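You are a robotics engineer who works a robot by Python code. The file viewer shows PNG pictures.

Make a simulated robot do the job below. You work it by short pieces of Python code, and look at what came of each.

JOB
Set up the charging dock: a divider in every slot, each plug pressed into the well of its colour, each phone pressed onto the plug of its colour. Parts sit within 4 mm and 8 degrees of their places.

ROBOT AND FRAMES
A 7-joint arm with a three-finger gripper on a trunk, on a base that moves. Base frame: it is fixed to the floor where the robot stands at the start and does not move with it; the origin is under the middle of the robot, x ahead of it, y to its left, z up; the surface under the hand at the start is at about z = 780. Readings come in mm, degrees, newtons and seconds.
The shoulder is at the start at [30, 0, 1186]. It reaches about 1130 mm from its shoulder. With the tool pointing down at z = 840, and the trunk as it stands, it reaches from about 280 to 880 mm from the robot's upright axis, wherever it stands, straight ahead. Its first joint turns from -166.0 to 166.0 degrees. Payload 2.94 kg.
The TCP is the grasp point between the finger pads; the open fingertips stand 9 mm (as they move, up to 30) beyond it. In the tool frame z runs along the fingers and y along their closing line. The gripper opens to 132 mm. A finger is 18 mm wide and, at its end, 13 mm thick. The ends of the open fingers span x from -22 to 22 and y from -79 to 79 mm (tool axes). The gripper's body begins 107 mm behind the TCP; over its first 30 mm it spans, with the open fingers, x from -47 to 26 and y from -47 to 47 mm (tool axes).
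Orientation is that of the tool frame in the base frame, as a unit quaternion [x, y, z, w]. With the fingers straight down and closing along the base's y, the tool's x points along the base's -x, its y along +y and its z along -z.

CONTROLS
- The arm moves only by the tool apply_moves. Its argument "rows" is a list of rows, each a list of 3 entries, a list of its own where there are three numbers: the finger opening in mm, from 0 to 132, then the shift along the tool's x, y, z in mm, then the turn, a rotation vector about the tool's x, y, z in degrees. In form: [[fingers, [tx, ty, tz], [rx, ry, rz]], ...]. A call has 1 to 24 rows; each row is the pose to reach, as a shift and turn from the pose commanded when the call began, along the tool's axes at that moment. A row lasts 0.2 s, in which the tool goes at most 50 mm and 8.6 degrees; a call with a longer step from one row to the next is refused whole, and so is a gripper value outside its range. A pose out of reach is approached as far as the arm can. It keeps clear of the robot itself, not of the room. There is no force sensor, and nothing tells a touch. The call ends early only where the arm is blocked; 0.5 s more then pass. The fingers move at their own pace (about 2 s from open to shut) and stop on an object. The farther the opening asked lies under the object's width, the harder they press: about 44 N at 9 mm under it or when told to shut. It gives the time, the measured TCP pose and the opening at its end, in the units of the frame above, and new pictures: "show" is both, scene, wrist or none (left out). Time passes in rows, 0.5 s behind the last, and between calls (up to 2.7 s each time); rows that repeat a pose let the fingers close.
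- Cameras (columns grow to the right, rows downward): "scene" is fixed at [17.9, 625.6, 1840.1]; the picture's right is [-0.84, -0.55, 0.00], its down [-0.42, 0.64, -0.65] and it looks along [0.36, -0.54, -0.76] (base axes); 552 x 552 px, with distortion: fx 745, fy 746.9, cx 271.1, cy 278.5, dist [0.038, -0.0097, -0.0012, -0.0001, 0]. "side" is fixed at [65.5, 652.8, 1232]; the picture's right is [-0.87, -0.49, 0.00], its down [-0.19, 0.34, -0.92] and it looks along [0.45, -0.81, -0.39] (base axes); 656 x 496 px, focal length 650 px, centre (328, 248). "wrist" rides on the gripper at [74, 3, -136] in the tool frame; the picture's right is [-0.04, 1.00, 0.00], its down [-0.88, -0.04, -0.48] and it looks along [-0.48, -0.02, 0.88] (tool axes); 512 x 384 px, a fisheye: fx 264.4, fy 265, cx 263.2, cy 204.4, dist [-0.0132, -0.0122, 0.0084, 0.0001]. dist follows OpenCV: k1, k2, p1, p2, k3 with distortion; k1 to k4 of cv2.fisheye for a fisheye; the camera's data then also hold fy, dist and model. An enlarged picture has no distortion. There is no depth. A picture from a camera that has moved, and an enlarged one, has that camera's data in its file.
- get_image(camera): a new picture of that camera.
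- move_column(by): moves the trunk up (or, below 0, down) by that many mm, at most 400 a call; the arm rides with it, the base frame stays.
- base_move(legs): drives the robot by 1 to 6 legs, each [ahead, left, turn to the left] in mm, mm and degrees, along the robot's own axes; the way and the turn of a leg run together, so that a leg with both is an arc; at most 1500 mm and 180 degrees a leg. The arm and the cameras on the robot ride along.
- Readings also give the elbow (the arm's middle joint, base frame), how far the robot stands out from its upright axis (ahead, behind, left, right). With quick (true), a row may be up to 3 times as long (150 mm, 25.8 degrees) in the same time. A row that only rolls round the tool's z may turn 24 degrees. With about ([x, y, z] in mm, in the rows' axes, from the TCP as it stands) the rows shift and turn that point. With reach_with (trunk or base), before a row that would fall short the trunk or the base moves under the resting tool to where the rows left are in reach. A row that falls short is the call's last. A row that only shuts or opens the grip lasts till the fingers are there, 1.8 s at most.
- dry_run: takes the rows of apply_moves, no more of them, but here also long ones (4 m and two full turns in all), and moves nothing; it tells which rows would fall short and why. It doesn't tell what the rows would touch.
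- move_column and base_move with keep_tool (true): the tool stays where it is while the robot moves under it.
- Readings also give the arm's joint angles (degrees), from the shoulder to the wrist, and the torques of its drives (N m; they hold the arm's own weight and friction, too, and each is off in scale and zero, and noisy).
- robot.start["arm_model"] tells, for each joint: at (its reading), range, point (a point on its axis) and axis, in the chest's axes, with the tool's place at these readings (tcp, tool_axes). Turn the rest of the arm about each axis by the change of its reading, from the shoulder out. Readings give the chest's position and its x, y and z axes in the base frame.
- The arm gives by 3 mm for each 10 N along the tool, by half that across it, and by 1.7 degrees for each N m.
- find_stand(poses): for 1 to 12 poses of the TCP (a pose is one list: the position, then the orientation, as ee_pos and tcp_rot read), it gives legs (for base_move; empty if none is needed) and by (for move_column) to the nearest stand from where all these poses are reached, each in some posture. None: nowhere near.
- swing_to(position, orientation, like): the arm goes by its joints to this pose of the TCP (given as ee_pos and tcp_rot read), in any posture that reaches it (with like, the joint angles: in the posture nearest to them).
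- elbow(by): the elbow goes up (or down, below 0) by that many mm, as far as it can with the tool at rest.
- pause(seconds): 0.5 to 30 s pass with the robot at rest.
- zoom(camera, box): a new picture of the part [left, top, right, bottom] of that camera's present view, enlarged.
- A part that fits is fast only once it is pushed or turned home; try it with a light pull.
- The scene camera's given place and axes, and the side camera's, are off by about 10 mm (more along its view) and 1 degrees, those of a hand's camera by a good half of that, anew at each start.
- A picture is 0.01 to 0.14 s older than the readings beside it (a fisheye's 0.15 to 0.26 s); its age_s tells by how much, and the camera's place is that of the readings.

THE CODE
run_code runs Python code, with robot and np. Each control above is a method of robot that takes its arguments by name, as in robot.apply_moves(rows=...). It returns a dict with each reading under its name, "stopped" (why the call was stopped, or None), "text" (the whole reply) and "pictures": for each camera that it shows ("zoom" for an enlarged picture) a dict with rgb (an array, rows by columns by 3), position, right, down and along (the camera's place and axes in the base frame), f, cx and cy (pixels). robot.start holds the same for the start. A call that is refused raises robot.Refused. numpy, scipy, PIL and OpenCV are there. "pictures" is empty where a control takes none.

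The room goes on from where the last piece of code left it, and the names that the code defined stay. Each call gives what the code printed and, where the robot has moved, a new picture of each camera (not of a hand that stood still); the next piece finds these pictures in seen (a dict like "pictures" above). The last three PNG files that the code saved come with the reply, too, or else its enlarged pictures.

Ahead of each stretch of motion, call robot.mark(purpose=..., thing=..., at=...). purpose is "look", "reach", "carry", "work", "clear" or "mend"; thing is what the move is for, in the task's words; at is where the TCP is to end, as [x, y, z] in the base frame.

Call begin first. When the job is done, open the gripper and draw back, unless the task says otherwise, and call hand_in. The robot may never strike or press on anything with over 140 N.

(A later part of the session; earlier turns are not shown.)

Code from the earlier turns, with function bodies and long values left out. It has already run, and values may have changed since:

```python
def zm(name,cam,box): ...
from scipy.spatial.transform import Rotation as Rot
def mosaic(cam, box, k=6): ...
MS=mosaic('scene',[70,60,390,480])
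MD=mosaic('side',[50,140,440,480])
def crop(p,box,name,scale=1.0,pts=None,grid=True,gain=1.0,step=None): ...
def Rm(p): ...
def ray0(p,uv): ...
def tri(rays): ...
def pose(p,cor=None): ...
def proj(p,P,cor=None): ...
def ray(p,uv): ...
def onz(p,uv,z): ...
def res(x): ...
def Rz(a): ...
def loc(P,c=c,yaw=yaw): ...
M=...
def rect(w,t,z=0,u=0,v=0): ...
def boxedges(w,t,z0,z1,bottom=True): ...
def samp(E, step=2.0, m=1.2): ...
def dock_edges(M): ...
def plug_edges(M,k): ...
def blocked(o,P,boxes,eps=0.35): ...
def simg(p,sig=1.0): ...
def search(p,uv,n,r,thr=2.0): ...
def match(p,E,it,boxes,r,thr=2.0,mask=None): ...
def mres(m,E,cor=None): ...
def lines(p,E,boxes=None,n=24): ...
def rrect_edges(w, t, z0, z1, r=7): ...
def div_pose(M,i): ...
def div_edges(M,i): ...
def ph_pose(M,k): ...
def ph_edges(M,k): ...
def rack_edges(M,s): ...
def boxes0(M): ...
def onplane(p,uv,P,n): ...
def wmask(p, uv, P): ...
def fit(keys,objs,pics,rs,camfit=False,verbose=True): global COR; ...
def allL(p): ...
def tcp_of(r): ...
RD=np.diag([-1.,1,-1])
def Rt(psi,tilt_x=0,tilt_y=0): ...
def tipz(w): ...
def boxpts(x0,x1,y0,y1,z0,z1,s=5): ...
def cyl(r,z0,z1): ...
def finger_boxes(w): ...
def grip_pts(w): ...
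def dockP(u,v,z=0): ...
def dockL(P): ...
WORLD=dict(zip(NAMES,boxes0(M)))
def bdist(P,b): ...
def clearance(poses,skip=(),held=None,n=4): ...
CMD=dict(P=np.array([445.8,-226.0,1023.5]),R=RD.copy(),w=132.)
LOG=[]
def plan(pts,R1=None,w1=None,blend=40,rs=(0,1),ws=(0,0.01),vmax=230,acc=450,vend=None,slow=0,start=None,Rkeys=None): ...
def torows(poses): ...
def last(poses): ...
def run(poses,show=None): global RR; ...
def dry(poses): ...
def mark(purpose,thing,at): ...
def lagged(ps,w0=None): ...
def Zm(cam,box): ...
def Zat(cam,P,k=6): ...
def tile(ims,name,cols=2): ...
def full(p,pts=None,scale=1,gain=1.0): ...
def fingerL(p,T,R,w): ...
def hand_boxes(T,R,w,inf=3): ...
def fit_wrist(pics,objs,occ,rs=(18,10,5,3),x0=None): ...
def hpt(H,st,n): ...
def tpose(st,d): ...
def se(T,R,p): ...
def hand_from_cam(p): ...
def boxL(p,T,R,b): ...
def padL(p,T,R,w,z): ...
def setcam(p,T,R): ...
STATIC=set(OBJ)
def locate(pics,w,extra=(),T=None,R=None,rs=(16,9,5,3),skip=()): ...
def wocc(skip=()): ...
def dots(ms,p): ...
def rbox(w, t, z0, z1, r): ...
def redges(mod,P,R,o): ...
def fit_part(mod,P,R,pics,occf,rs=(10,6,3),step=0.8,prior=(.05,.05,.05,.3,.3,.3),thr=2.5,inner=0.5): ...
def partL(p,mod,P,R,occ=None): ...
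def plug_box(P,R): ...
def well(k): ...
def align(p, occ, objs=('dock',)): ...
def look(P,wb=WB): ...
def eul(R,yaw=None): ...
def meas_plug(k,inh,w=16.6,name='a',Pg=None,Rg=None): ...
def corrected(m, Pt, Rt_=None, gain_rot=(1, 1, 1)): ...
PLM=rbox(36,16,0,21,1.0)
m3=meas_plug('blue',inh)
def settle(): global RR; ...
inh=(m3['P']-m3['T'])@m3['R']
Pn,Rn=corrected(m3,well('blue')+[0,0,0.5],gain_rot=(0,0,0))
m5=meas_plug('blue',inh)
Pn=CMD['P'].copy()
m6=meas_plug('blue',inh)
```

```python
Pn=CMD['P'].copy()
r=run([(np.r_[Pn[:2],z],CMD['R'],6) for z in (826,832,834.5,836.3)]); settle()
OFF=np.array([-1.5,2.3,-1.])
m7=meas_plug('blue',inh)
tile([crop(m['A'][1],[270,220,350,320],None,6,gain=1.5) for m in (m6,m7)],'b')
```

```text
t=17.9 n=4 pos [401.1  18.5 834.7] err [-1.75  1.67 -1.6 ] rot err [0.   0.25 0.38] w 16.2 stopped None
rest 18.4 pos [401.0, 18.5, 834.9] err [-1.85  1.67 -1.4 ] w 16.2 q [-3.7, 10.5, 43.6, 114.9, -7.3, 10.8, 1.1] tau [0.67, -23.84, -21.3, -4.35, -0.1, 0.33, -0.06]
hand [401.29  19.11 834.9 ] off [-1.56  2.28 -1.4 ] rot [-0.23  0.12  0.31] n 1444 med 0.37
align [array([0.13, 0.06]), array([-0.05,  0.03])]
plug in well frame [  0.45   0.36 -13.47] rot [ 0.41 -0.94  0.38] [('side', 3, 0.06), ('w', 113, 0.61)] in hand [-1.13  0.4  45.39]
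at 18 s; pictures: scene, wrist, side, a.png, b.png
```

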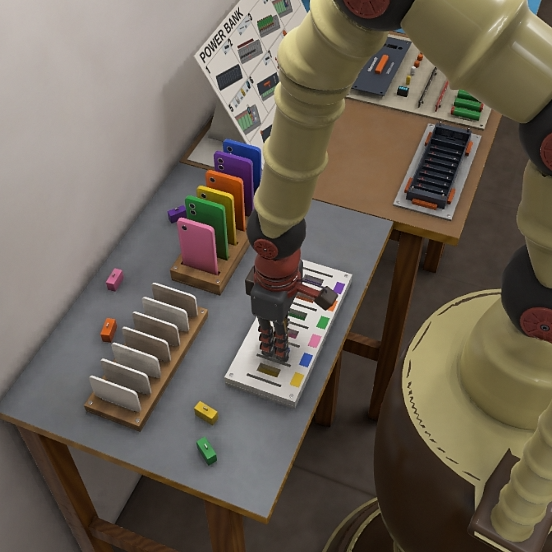

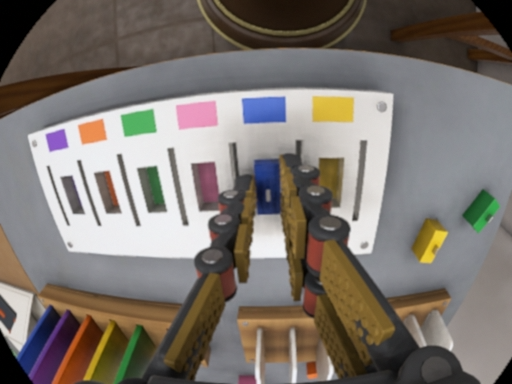

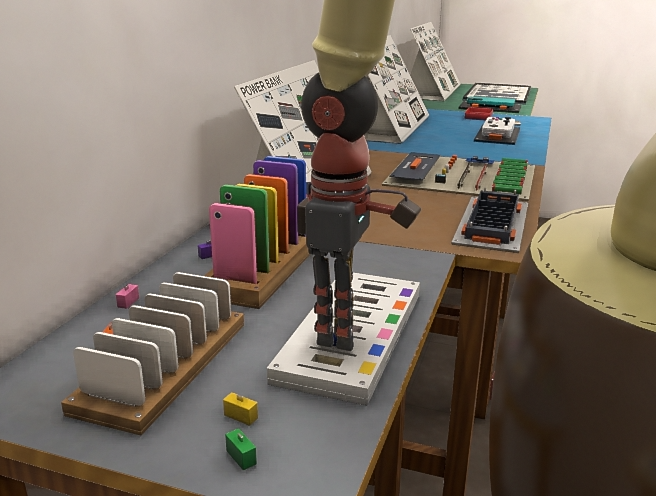

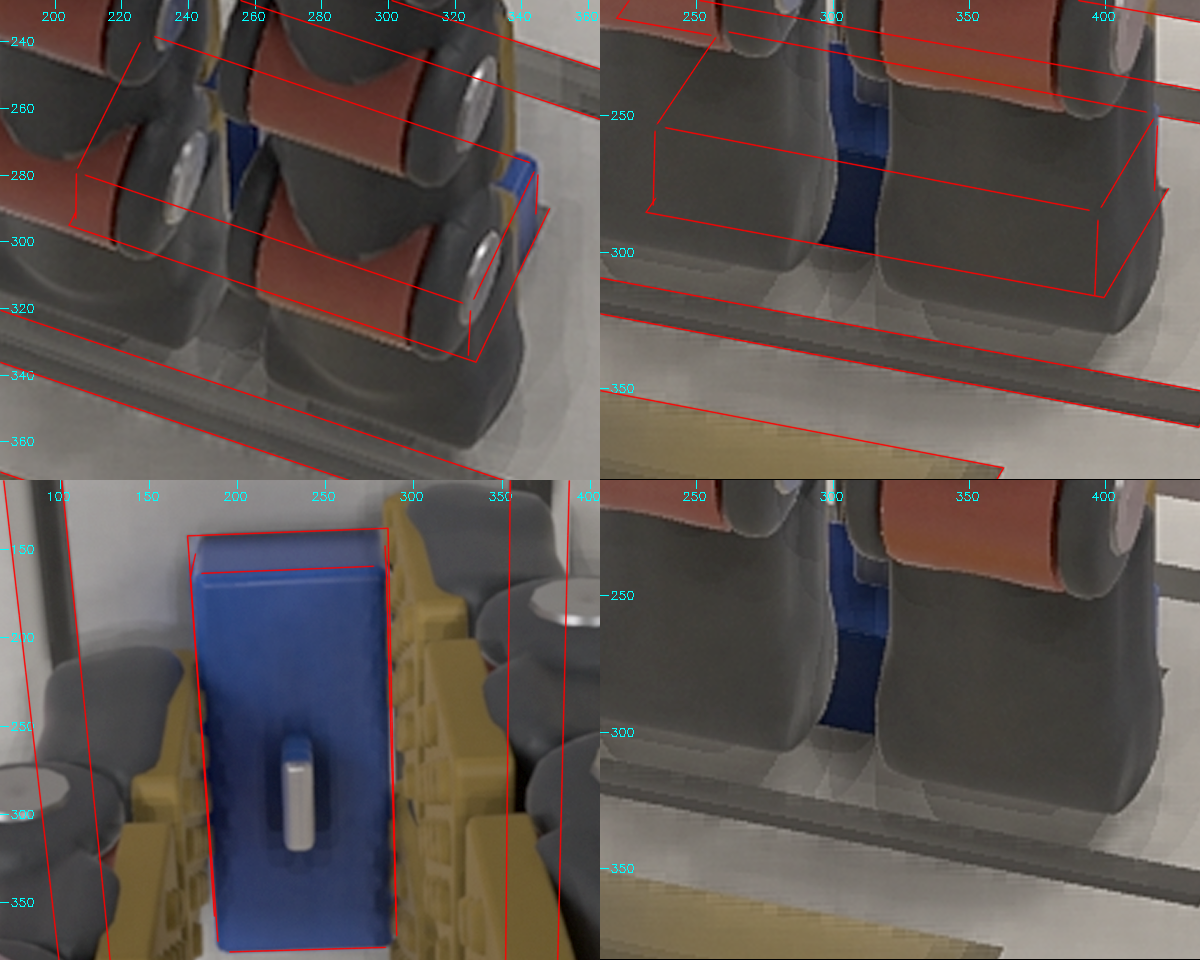

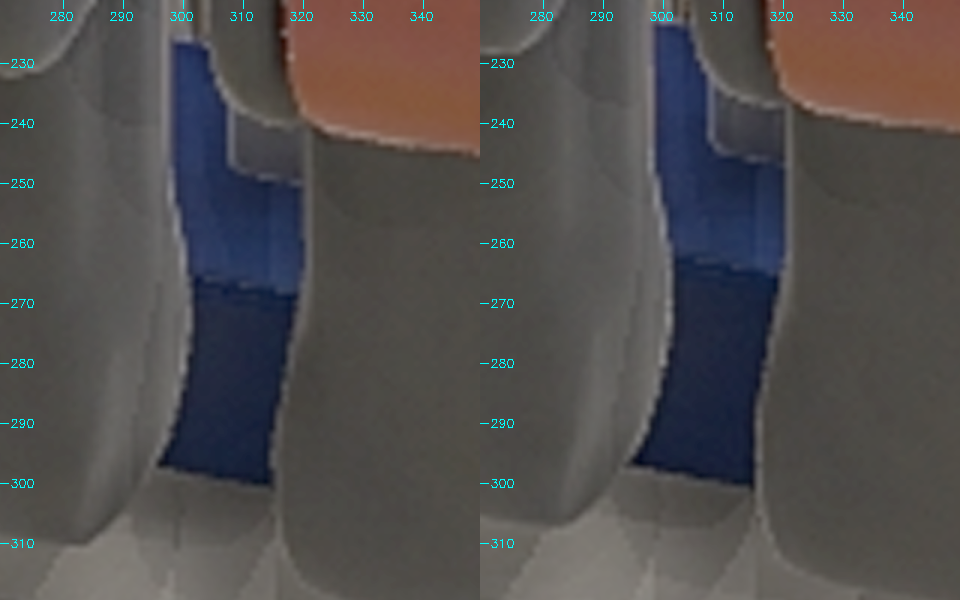

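```python
RDK=Rz(M['da'])
def seat_plug(k): WORLD['pl'+k]=(well(k)+[0,0,0],RDK,[18,8,8]); WORLD['cn'+k]=(well(k)+[0,0,11],RDK,[4.5,1.5,3.5])
seat_plug('blue')
OFFG=np.array([-1.2,2.2,2.5])
def show_clear(ps,skip=(),held=None,w=None,w0=None):
    q=lagged(ps,w0) if w is None else [(P,R_,w) for P,R_,_ in ps]
    q2=[]
    for a_,b_ in zip(q[:-1],q[1:]): q2+=[((a_[0]+b_[0])/2,a_[1],a_[2]),b_]
    print('rows',len(ps),clearance([(P+OFFG,R_,w_) for P,R_,w_ in q2],skip=skip,held=held,n=5))
def release(w,thing):
    mark('clear',thing,CMD['P']+OFFG); run([(CMD['P'],CMD['R'],w)])
k='yellow'; R=Rt(M[k+'a']); G=np.array([M[k+'x'],M[k+'y'],824.3])
release(28,'blue plug')
ps=plan([CMD['P']+[0,0,40],G-OFFG+[0,0,48],G-OFFG],R,28,blend=[22,28],rs=(20,-25),vend=60,slow=10)
show_clear(ps,skip=('table',))
mark('reach','yellow plug',G)
r=run(ps+[(ps[-1][0],R,6)])
```

```text
t=19.3 n=1 pos [400.6  20.  839.6] err [-2.25  3.17  3.3 ] rot err [-0.11  0.24 -0.2 ] w 27.9 stopped None
rows 8 [(('fingers', 'plyellow'), 6.1), (('fingers', 'plgreen'), 12.2), (('fingers', 'cnblue'), 17.7), (('fingers', 'plblue'), 22.3), (('fingers', 'dock'), 29.2)]
t=22.4 n=9 pos [437.5 175.2 824.1] err [-3.44  2.84  2.3 ] rot err [0.23 0.11 0.15] w 15.8 stopped None
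at 22 s; pictures: scene, wrist, side
```

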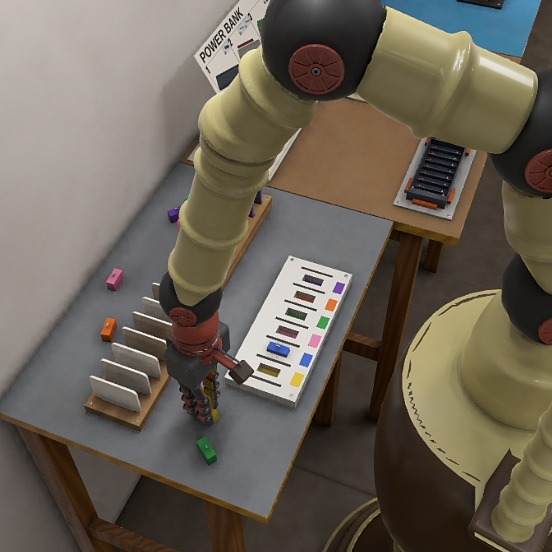

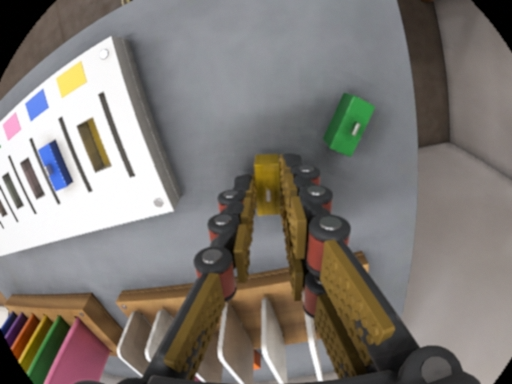

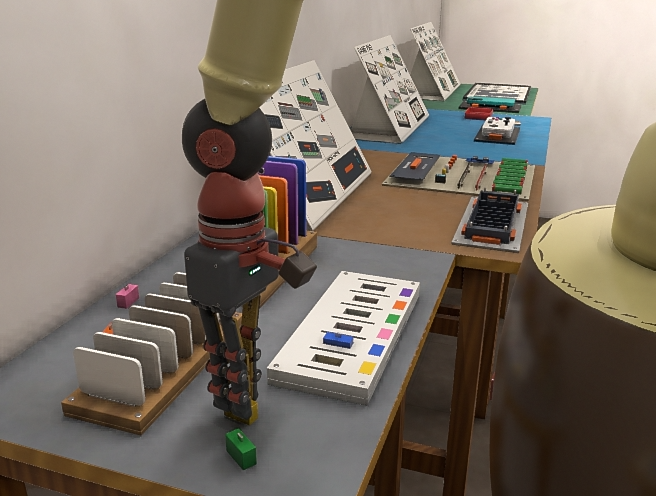

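```python
OFF=OFFG.copy(); STATIC.discard('plyellow'); del WORLD['plyellow']
A,W=look(np.array([M['yellowx'],M['yellowy'],795]),([215,130,330,245],[60,30,190,160],[100,120,200,230],[0,110,110,240],[310,85,390,165],[110,260,260,384]))
Py=np.array([M['yellowx'],M['yellowy'],780.])
T,R=locate(W,16,extra=[plug_box(Py,Rz(M['yellowa']))],rs=(18,10,5,3))
for hh in (21,21.5,22):
  for r_ in (0.7,1.2):
    P_,R_,info,ms=fit_part(rbox(36,16,0,hh,r_),np.array([M['greenx'],M['greeny'],780]),Rz(M['greena']),[MS,MD,W[4]],lambda P,R:[],rs=(5,3),inner=0.2)
    print(hh,r_,P_,Rot.from_matrix(R_).as_euler('ZYX',degrees=True),info)
Ab=[Zat(c_,well('blue')+[0,0,5]) for c_ in ('scene','side')]
print([align(p,wocc()) for p in Ab])
P_,R_,info,ms=fit_part(PLM,well('blue')+[0,0,-13],RDK,Ab+[W[3]],lambda P,R:[WORLD['dock'],plug_box(P,R)],rs=(5,3),inner=0.2)
print('blue',(P_-well('blue'))@RDK,eul(R_),info)
def conL(p,P,R,h=21): return lines(p,np.array(boxedges(8.4,2.6,h,h+6.5))@R.T+P,n=2)
tile([crop(Ab[0],[180,200,380,350],None,3.2,gain=1.3,pts=partL(Ab[0],PLM,P_,R_,[WORLD['dock']])+conL(Ab[0],P_,R_)),crop(Ab[1],[210,160,450,330],None,2.8,gain=1.3,pts=partL(Ab[1],PLM,P_,R_,[WORLD['dock']])+conL(Ab[1],P_,R_)),crop(Ab[1],[210,160,450,330],None,2.8,gain=1.3),full(W[4],gain=1.3)],'a')
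P,Rp,info,ms=fit_part(PLM,Py,Rz(M['yellowa']),A+[W[0]],lambda P,Rp:wocc()+[plug_box(P,Rp)]+hand_boxes(T,R,16.6,0.3),rs=(8,5,3))
inh=(P-T)@R; print('yellow',P,Rot.from_matrix(Rp).as_euler('ZYX',degrees=True),info,'in hand',inh)
```

```text
hand [439.12 174.8  824.4 ] off [-1.81  2.43  2.6 ] rot [-0.09 -0.17  0.16] n 1761 med 0.33
21 0.7 [400.67 227.91 779.43] [-25.1   -0.13   0.1 ] [('scene', 236, 1.21), ('side', 234, 0.52), ('w', 196, 0.37)]
21 1.2 [400.52 227.68 779.76] [-24.97  -0.11  -0.88] [('scene', 226, 1.19), ('side', 221, 0.92), ('w', 187, 0.35)]
21.5 0.7 [400.56 227.96 779.32] [-25.64   0.43  -0.31] [('scene', 229, 0.68), ('side', 239, 0.51), ('w', 172, 0.84)]
21.5 1.2 [400.66 227.9  779.14] [-25.14  -0.15  -0.06] [('scene', 228, 1.02), ('side', 226, 0.47), ('w', 187, 0.54)]
22 0.7 [400.49 227.92 779.31] [-25.52   0.41  -1.13] [('scene', 222, 0.82), ('side', 237, 0.53), ('w', 156, 0.54)]
22 1.2 [400.64 227.91 778.99] [-25.21   0.09  -0.06] [('scene', 230, 0.77), ('side', 230, 0.43), ('w', 188, 0.72)]
[array([0.12, 0.11]), array([0.  , 0.02])]
blue [ -0.11  -0.07 -12.39] [-0.89  0.45 -1.02] [('scene', 132, 0.44), ('side', 123, 0.43), ('w', 127, 0.57)]
yellow [440.15 174.57 779.13] [-1.27 -0.2   0.39] [('scene', 56, 0.27), ('side', 94, 0.34), ('w', 158, 0.5)] in hand [-0.9  -0.13 45.27]
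at 22 s; pictures: a.png
```

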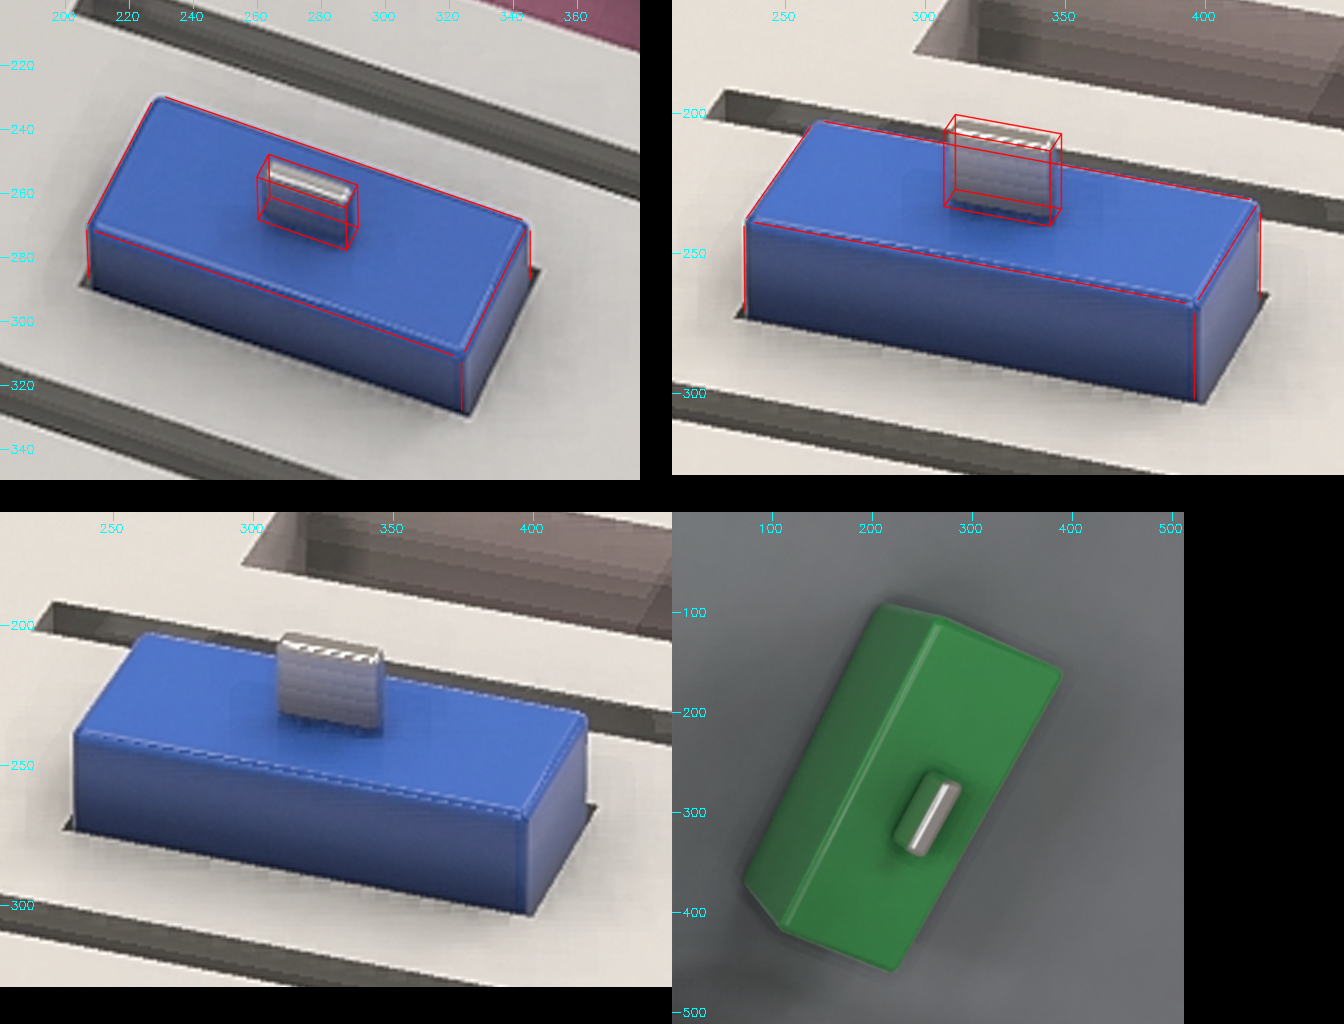

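```python
PLM=rbox(36,16,0,22,0.9)
def plug_box(P,R): return (P+R[:,2]*11,R,[18,8,11])
OFFD=np.array([-1.2,2.7,2.5])
k='yellow'; inh=np.array([-0.9,0.0,45.4]); R=Rt(M['da']-0.3); Hh=well(k)+[0,0,2.0]-R@inh
ps=plan([CMD['P']+[0,0,52],Hh-OFFD+[0,0,26],Hh-OFFD],R,blend=[30,20],rs=(20,-20),vend=35,slow=5)
show_clear(ps,skip=('table',),held=boxpts(-18,18,-8,8,24,45.4),w=16)
mark('carry','yellow plug',well(k)+[0,0,-14]-R@inh)
r=run(ps); settle(); OFF=OFFD.copy()
m=meas_plug(k,inh)
```

```text
rows 7 [(('held', 'dock'), 2.0), (('fingers', 'plblue'), 16.3), (('fingers', 'dock'), 18.4), (('fingers', 'cnblue'), 19.4), (('held', 'plblue'), 25.4)]
t=24.3 n=7 pos [391.7  58.8 852.9] err [-3.32  2.4   5.01] rot err [-0.36  0.2  -0.04] w 15.8 stopped None
rest 24.8 pos [392.1, 58.8, 852.8] err [-2.92  2.4   4.91] w 15.8 q [-9.2, 7.9, 43.3, 115.8, -0.6, 13.1, 0.1] tau [-0.53, -19.21, -18.35, -4.38, 0.02, -0.19, -0.02]
hand [393.66  58.89 852.27] off [-1.35  2.5   4.38] rot [-0.47  0.11 -0.15] n 1433 med 0.33
align [array([0.14, 0.02]), array([-0.1 , -0.02])]
plug in well frame [-0.31 -0.68  3.93] rot [-0.14 -0.28 -0.14] [('scene', 15, 0.57), ('side', 95, 0.57), ('w', 169, 0.65)] in hand [-0.93 -0.15 45.35]
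at 25 s; pictures: scene, wrist, side, a.png
```

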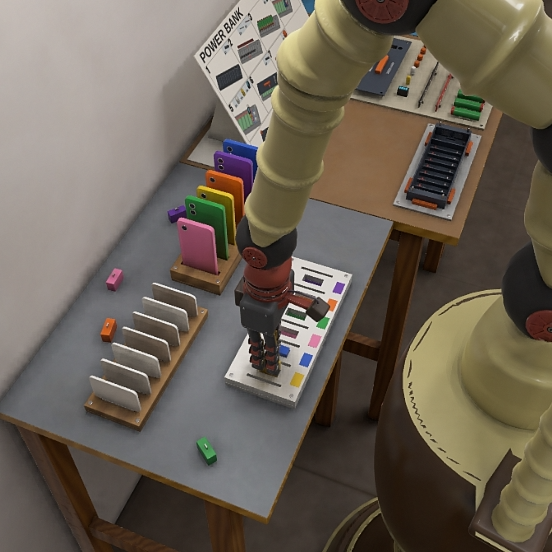

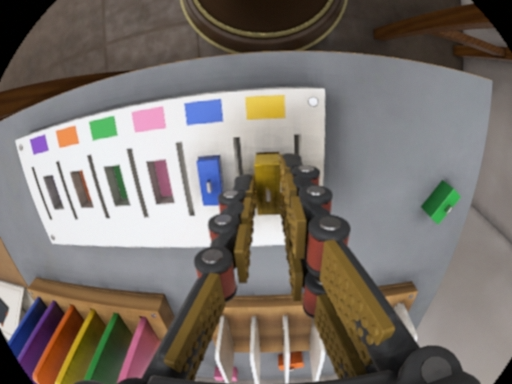

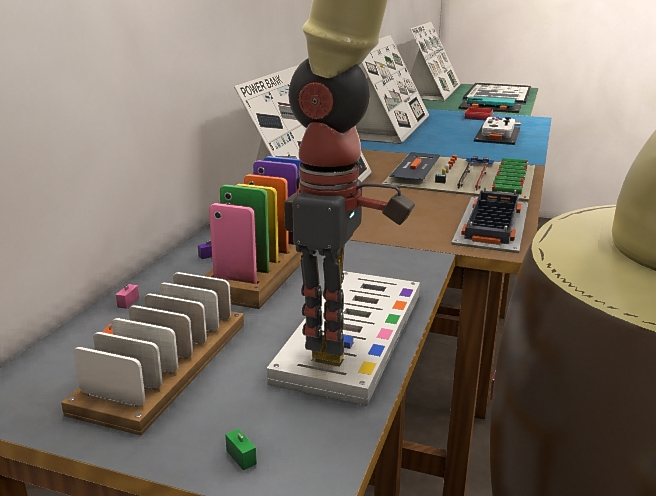

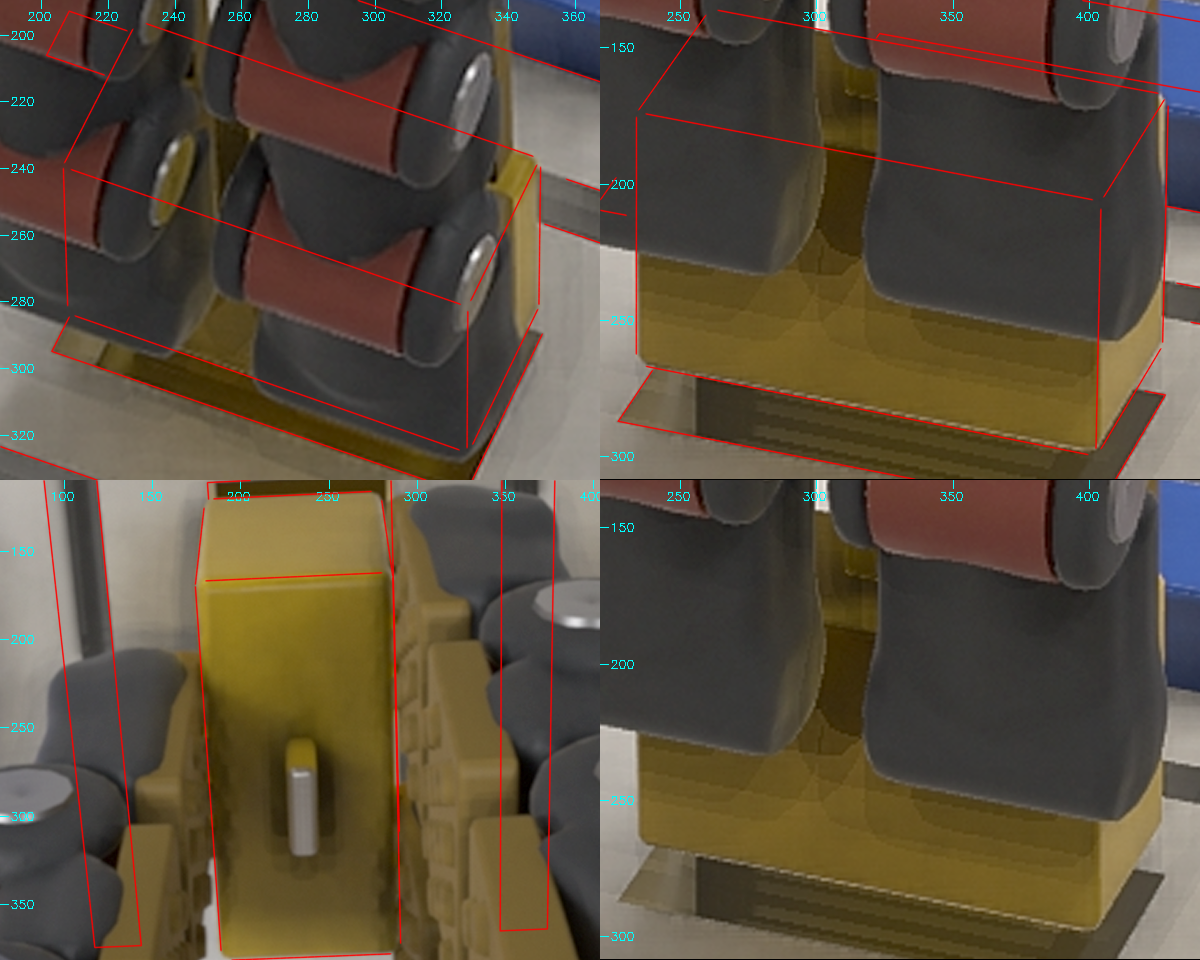

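```python
def zread(): return RR['ee_pos'][2]
def enter(m,target,depth=5.5,gain_rot=(0,0,0),boost=0.12):
    # lateral correction on the way down, then a few mm into the opening; True if the hand followed
    h=(m['P']-target)[2]; Pn,Rn=corrected(m,target+[0,0,h],gain_rot=gain_rot); d=Pn-CMD['P']
    dl=d.copy(); dl[2]=0; Pn=Pn+np.clip(dl,-boost,boost)
    z0=zread(); steps=[max(h-2.0,0.3)*0.6,max(h-0.8,0.6),h+1.0,h+3.0,h+depth]
    run([(Pn-[0,0,s],Rn,CMD['w']) for s in steps]); got=z0-zread()-h
    print('entered by about %.1f of %.1f'%(got,depth)); return got
def press(zhand,over=11.0):
    # zhand: where the hand will stand with the part home; over: command below that
    P=CMD['P'].copy(); zc=zhand-over; n=int(np.ceil((P[2]-zc)/4.0))
    f=1-(1-np.arange(1,n+2)/(n+1))**1.5
    run([(np.r_[P[:2],P[2]+(zc-P[2])*x],CMD['R'],CMD['w']) for x in f]); print('pressed: tau',RR['joint torques']); return zread()
def pull(zhand,up=1.0):
    P=CMD['P'].copy(); zc=zhand+up; z0=zread()
    run([(np.r_[P[:2],P[2]+(zc-P[2])*x],CMD['R'],CMD['w']) for x in (0.45,0.8,0.93,1.0)]); print('pull: rose %.1f tau'%(zread()-z0),RR['joint torques']); return zread()-z0
mark('work','yellow plug',well(k)+[0,0,-14+45.3])
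zh=m['T'][2]-(m['P']-well(k))[2]-14; zr=zread()-(m['T'][2]-zh)
if enter(m,well(k))>2.5:
    press(zh,12); print('expected reading at home',zr)
    Ap=Zat('side',well(k)+[0,0,8])
    pull(zh,0.8)
    Aq=Zat('side',well(k)+[0,0,8])
    tile([crop(p,[270,220,350,320],None,6,gain=1.5) for p in (Ap,Aq)],'b')
```

```text
t=26.2 n=5 pos [392.   57.8 842.5] err [-3.32  0.56  4.03] rot err [ 0.11  0.01 -0.04] w 15.8 stopped None
entered by about 6.4 of 5.5
t=27.6 n=6 pos [392.5  59.1 834.3] err [-2.82  1.86 11.96] rot err [-0.23 -0.02 -0.16] w 15.8 stopped None
pressed: tau [-1.46, -12.26, -11.74, -2.98, 0.19, -1.23, -0.01]
expected reading at home 834.8737455528927
t=28.5 n=4 pos [392.4  59.1 834.6] err [-2.92  1.86 -0.54] rot err [-0.23 -0.02 -0.16] w 15.8 stopped None
pull: rose 0.3 tau [-1.27, -23.09, -21.22, -3.99, -0.03, 0.04, 0.07]
at 29 s; pictures: scene, wrist, side, b.png
```

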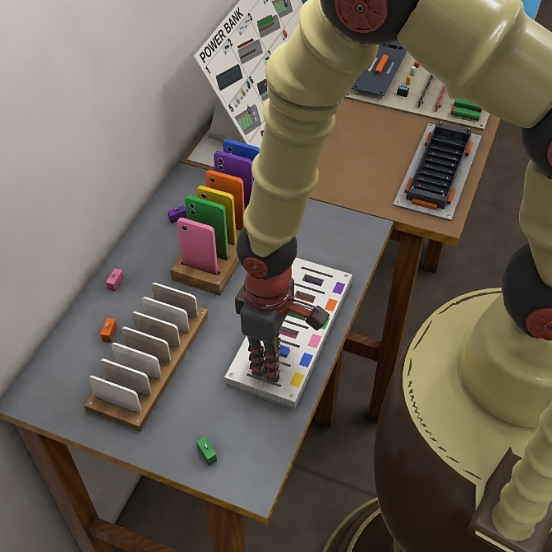

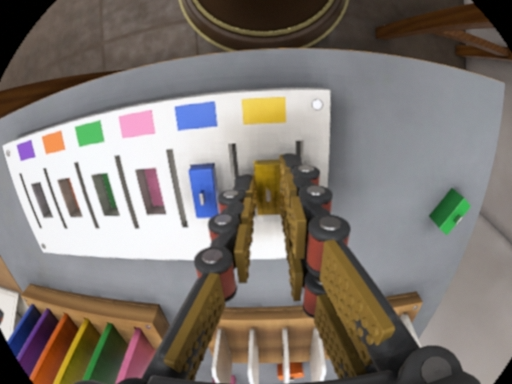

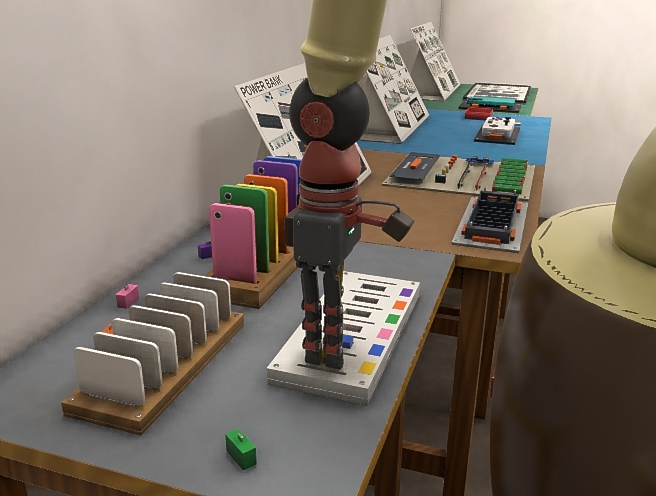

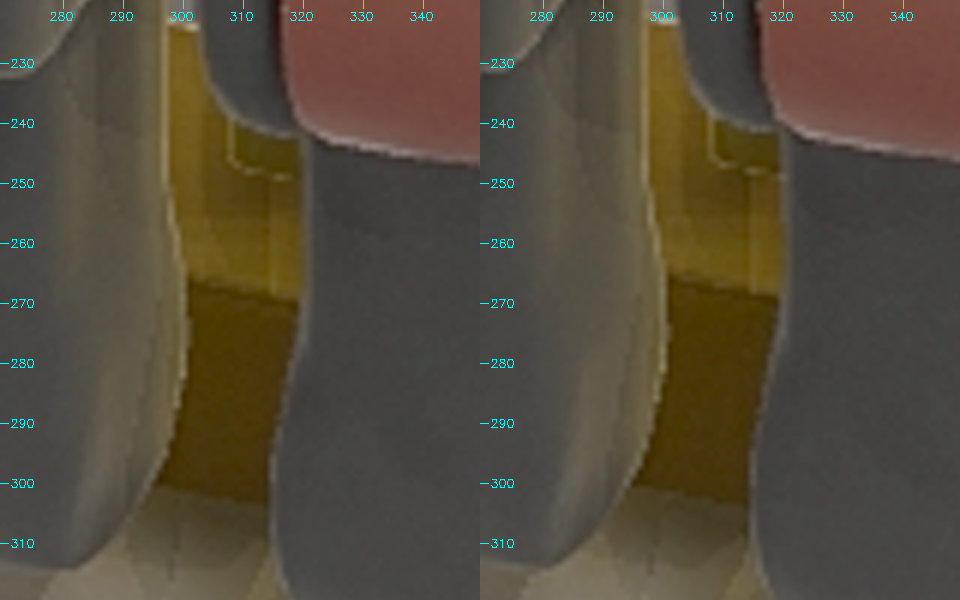

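```python
seat_plug('yellow')
OFFG=np.array([-1.6,2.4,2.6])
k='green'; M['greena']=-25.4; R=Rt(M[k+'a']); G=np.array([M[k+'x'],M[k+'y'],824.4])
release(28,'yellow plug')
ps=plan([CMD['P']+[0,0,40],G-OFFG+[0,0,48],G-OFFG],R,28,blend=[22,28],rs=(20,-25),vend=60,slow=10)
show_clear(ps,skip=('table',))
mark('reach','green plug',G)
r=run(ps+[(ps[-1][0],R,6)])
def seated_plug(k):
    Ab=[Zat(c_,well(k)+[0,0,5]) for c_ in ('scene','side')]
    for p in Ab: align(p,wocc())
    P_,R_,info,ms=fit_part(PLM,well(k)+[0,0,-14],RDK,Ab,lambda P,R:wocc(['pl'+k,'cn'+k])+[plug_box(P,R)],rs=(5,3),inner=0.2,prior=(.05,.05,.05,8,8,8))
    print(k,'seated',(P_-well(k))@RDK,eul(R_),info); return Ab
def held_plug(k,wb,tilt=None):
    global OFF
    OFF=OFFG.copy(); STATIC.discard('pl'+k); WORLD.pop('pl'+k,None)
    Py=np.array([M[k+'x'],M[k+'y'],779.2]); A,W=look(Py+[0,0,15],[[215,130,330,245]]+wb)
    T,R=locate(W,16,extra=[plug_box(Py,Rz(M[k+'a']))],rs=(18,10,5,3))
    P,Rp,info,ms=fit_part(PLM,T+R@[0,0,45.3],R@RD,A+[W[0]],lambda P,Rp:wocc()+[plug_box(P,Rp)]+hand_boxes(T,R,16.6,0.3),rs=(10,5,3))
    inh=(P-T)@R; print(k,P,'rot in hand',Rot.from_matrix(R.T@Rp@RD).as_rotvec(degrees=True),info,'in hand',inh)
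    tile([full(p,partL(p,PLM,P,Rp,[plug_box(P,Rp)]),gain=1.3) for p in A+[W[0]]],'a'); return inh
for k_ in ('blue','yellow'): seated_plug(k_)
```

```text
t=29.4 n=1 pos [393.4  60.8 838.4] err [-1.92  3.56  3.26] rot err [-0.35  0.08 -0.16] w 28.1 stopped None
rows 8 [(('fingers', 'plgreen'), 6.0), (('fingers', 'cnyellow'), 16.6), (('fingers', 'plyellow'), 21.7), (('fingers', 'cnblue'), 24.6), (('fingers', 'plblue'), 25.2)]
t=32.5 n=9 pos [398.1 226.5 825.5] err [-4.16  0.96  3.7 ] rot err [-0.34  0.08 -0.14] w 15.8 stopped None
blue seated [ -0.11   0.34 -13.2 ] [-0.01  0.02 -0.49] [('scene', 135, 0.39), ('side', 124, 0.5)]
yellow seated [ -0.14   0.29 -13.77] [-0.01 -0.05 -0.06] [('scene', 136, 0.33), ('side', 134, 0.63)]
at 33 s; pictures: scene, wrist, side, 231_zoom.png, 232_zoom.png, 233_zoom.png
```

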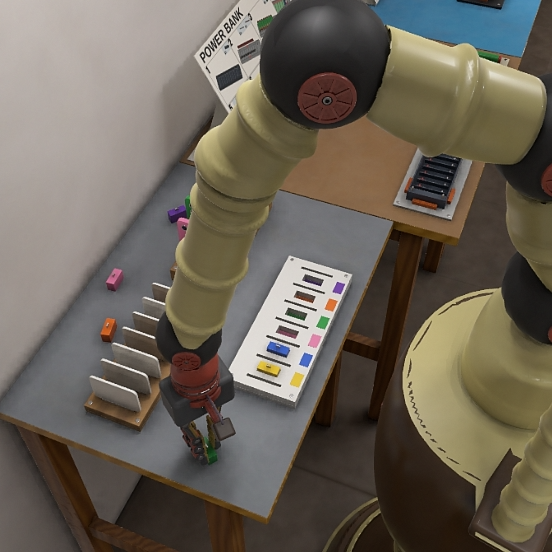

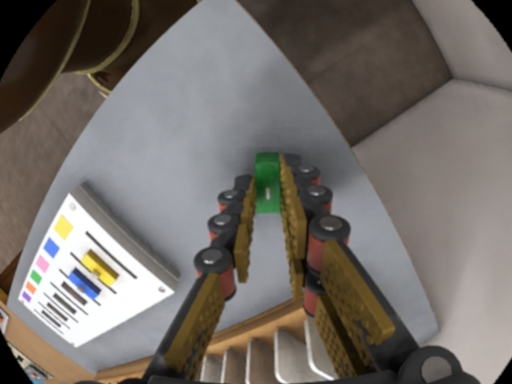

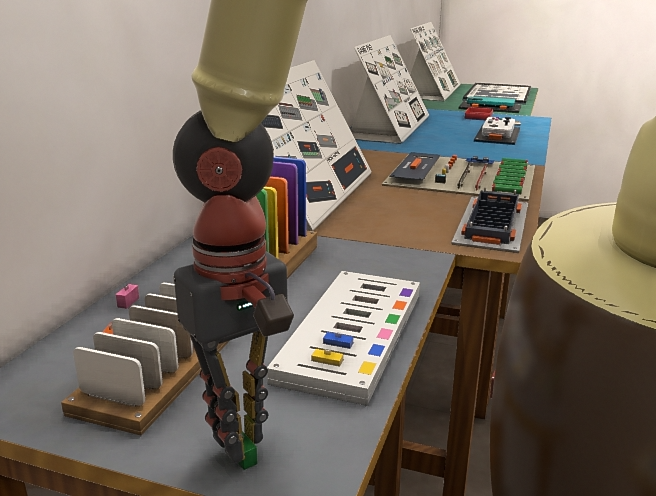

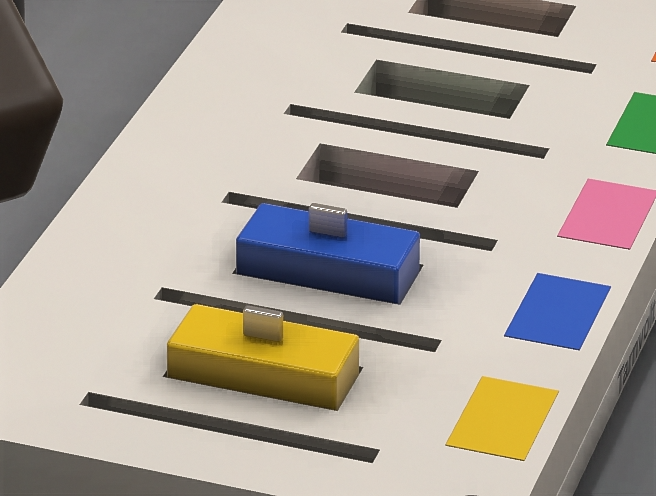

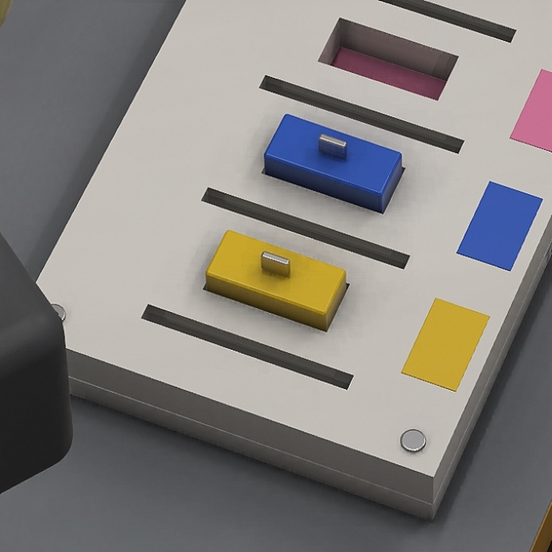

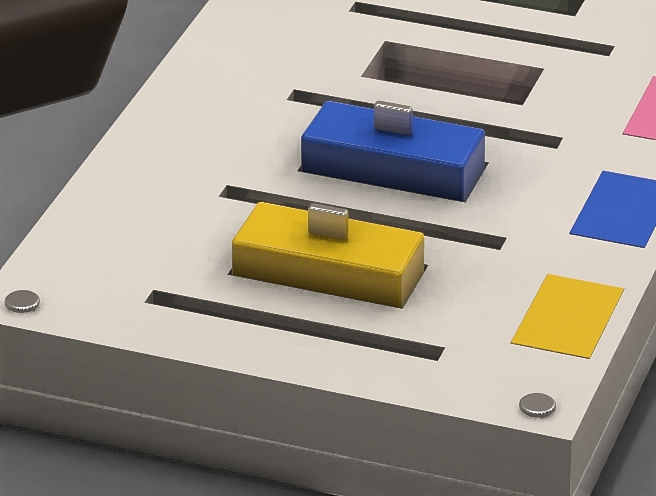

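```python
inh=held_plug('green',[[40,170,130,270],[90,230,200,330],[10,240,120,350],[160,290,380,384]])
```

```text
hand [400.39 227.63 825.5 ] off [-1.87  2.09  3.7 ] rot [-0.53  0.08  0.02] n 1807 med 0.32
green [399.99 227.5  778.87] rot in hand [-1.22  2.42 -0.18] [('scene', 103, 0.8), ('side', 108, 0.58), ('w', 168, 0.57)] in hand [ 0.43  0.13 46.63]
at 33 s; pictures: a.png
```

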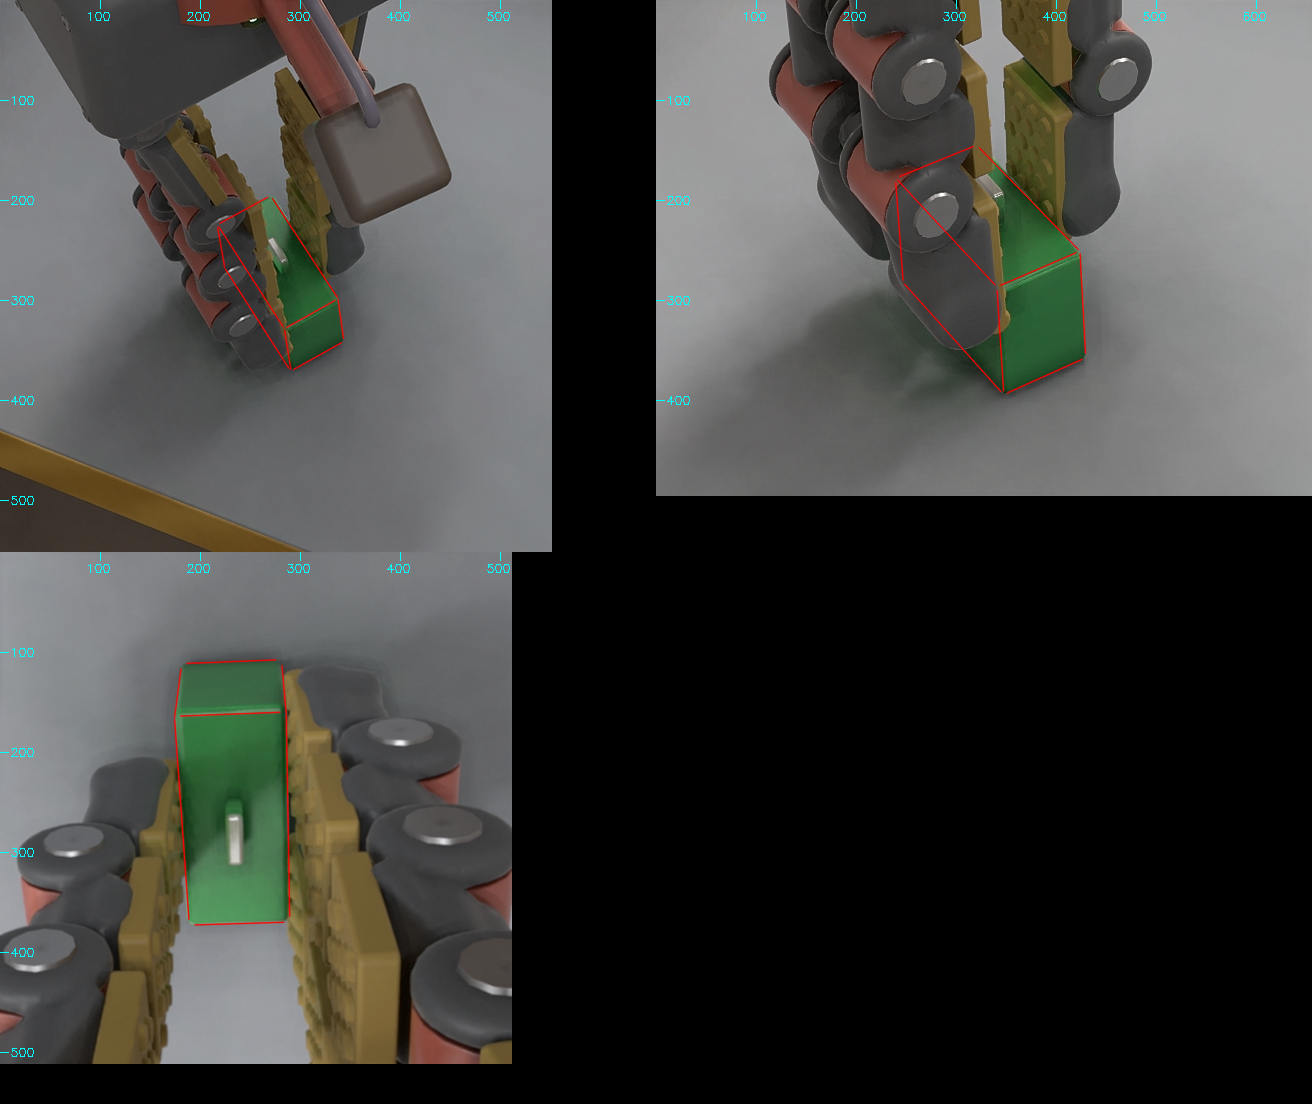

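```python
OFFD=np.array([-1.3,2.4,4.0]); OFFG=np.array([-1.6,2.2,3.3])
k='green'; inh=np.array([0.0,0.0,46.4]); R=Rt(M['da']); Hh=well(k)+[0,0,2.5]-R@inh
ps=plan([CMD['P']+[0,0,62],Hh-OFFD+[0,0,34],Hh-OFFD],R,blend=[36,20],rs=(20,-30),vend=35,slow=5)
show_clear(ps,skip=('table',),held=boxpts(-18,18,-8,8,24,46.4),w=16)
mark('carry','green plug',well(k)+[0,0,-14]-R@inh)
r=run(ps); settle(); OFF=OFFD.copy()
WB=([215,130,330,245],[290,75,390,200],[130,80,250,200],[30,100,160,250],[340,100,470,260])
def look(P,wb=None):
    return [Zat(c_,P) for c_ in ('scene','side')],[Zm('wrist',b) for b in (wb or WB)]
m=meas_plug(k,inh)
```

```text
rows 11 [(('held', 'dock'), 1.8), (('fingers', 'dock'), 19.2), (('held', 'cnblue'), 21.8), (('held', 'cnyellow'), 22.1), (('held', 'plblue'), 28.3)]
t=35.2 n=11 pos [416.1 -65.7 851.4] err [-1.99  1.5   3.51] rot err [-0.23 -0.02  0.  ] w 15.8 stopped None
rest 35.7 pos [416.2, -65.7, 851.2] err [-1.89  1.5   3.31] w 15.8 q [9.7, 9.9, 43.2, 112.3, -0.8, 14.4, -18.9] tau [-0.4, -20.37, -19.03, -4.31, 0.12, -0.19, -0.01]
hand [415.82 -65.71 850.52] off [-2.27  1.49  2.63] rot [-0.53 -0.01 -0.15] n 1590 med 0.32
align [array([0.16, 0.06]), array([0.03, 0.03])]
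plug in well frame [-1.66 -0.55  2.04] rot [ 1.38  0.78 -0.36] [('scene', 41, 0.27), ('side', 101, 0.48), ('w', 154, 0.83)] in hand [ 0.48  0.59 45.49]
at 36 s; pictures: scene, wrist, side, a.png
```

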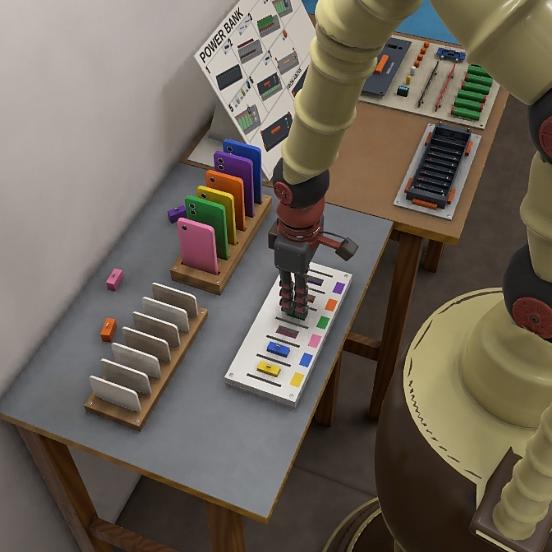

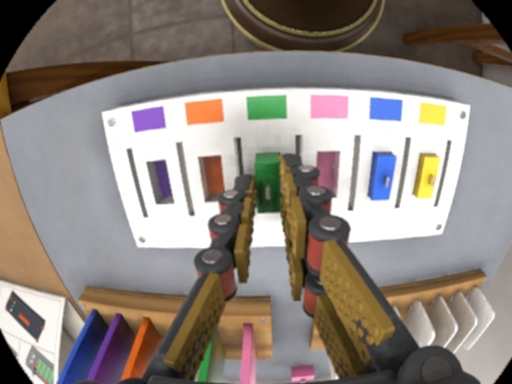

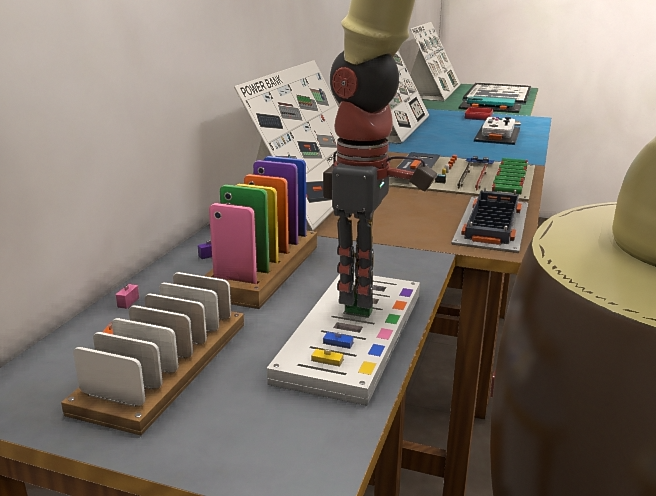

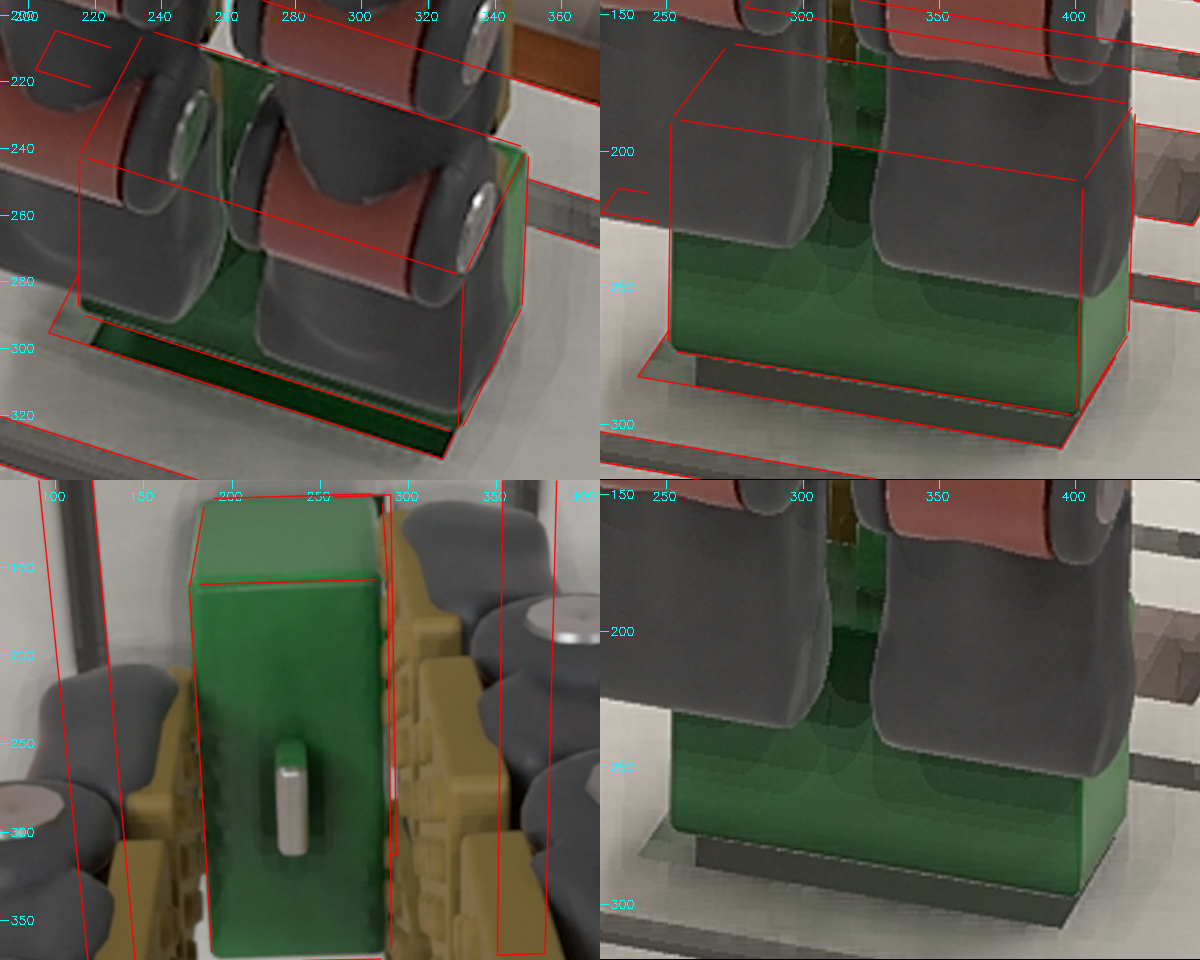

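```python
def join(*mods): return np.concatenate([m_[0] for m_ in mods]),np.concatenate([np.broadcast_to(m_[1],len(m_[0])) for m_ in mods])
con=rbox(8.3,2.5,21,28.3,0.9); keep=~((con[0][:,0,2]<22.5)&(con[0][:,1,2]<22.5)); con=(con[0][keep],0.9); con[0][:,:2,2]=np.maximum(con[0][:,:2,2],23)
PLM=join(rbox(35.9,15.9,0,22,1.0),con)
def fit_plug(k,A,W,T,R,P,Rp,w):
    occf=lambda P,Rp:wocc(['pl'+k,'cn'+k])+[plug_box(P,Rp)]+hand_boxes(T,R,w,0.3)
    P,Rp,info,ms=fit_part(PLM,P,Rp,A+[W[0]],occf,rs=(7,4),prior=(.05,.05,.05,60,60,60),inner=0.2,step=0.6)
    return fit_part(PLM,P,Rp,A+[W[0]],occf,rs=(3,2.5),prior=(.05,.05,.05,3,3,3),inner=0.2,step=0.6)
def meas_plug(k,inh,w=16.6,name='a',old=None):
    A,W=(old['A'],old['W']) if old else look(well(k)+[0,0,8])
    T=CMD['P']+OFF; R=CMD['R']; P=T+R@inh; Rp=R@RD
    big=(P+[0,0,10.5],Rp,[21,11,13])
    T,R=(old['T'],old['R']) if old else locate(W,w,extra=[big])
    P=T+R@inh; Rp=R@RD
    print('prediction',(P-well(k))@RDK,'align',[align(p,wocc(['pl'+k])+[big]+hand_boxes(T,R,w,3)) for p in A])
    P,Rp,info,ms=fit_plug(k,A,W,T,R,P,Rp,w)
    print('plug in well frame',(P-well(k))@RDK,'rot',eul(Rp),info,'in hand',(P-T)@R)
    ims=[]
    for p,hw in zip(A+[W[0]],(90,110,190)):
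        u=proj(p,P+[0,0,10]); occ=[plug_box(P,Rp),WORLD['dock']]
        ims.append(crop(p,[u[0]-hw,u[1]-hw*.8,u[0]+hw,u[1]+hw*.8],None,300/hw,gain=1.3,pts=partL(p,PLM,P,Rp,occ)+lines(p,dock_edges(M),occ)))
    u=proj(W[0],P+Rp@[-18,0,5]); ims.append(crop(W[0],[u[0]-100,u[1]-80,u[0]+100,u[1]+80],None,3,gain=1.3))
    tile(ims,name)
    return dict(P=P,Rp=Rp,T=T,R=R,A=A,W=W)
m=meas_plug(k,np.array([0.3,0.1,46.4]),old=m)
```

```text
prediction [-1.48 -1.05  1.13] align [array([0., 0.]), array([-0.,  0.])]
plug in well frame [-1.6  -0.72  1.87] rot [ 1.29 -0.28  0.82] [('scene', 53, 0.36), ('side', 133, 0.27), ('w', 240, 0.7)] in hand [ 0.43  0.42 45.65]
at 36 s; pictures: a.png
```

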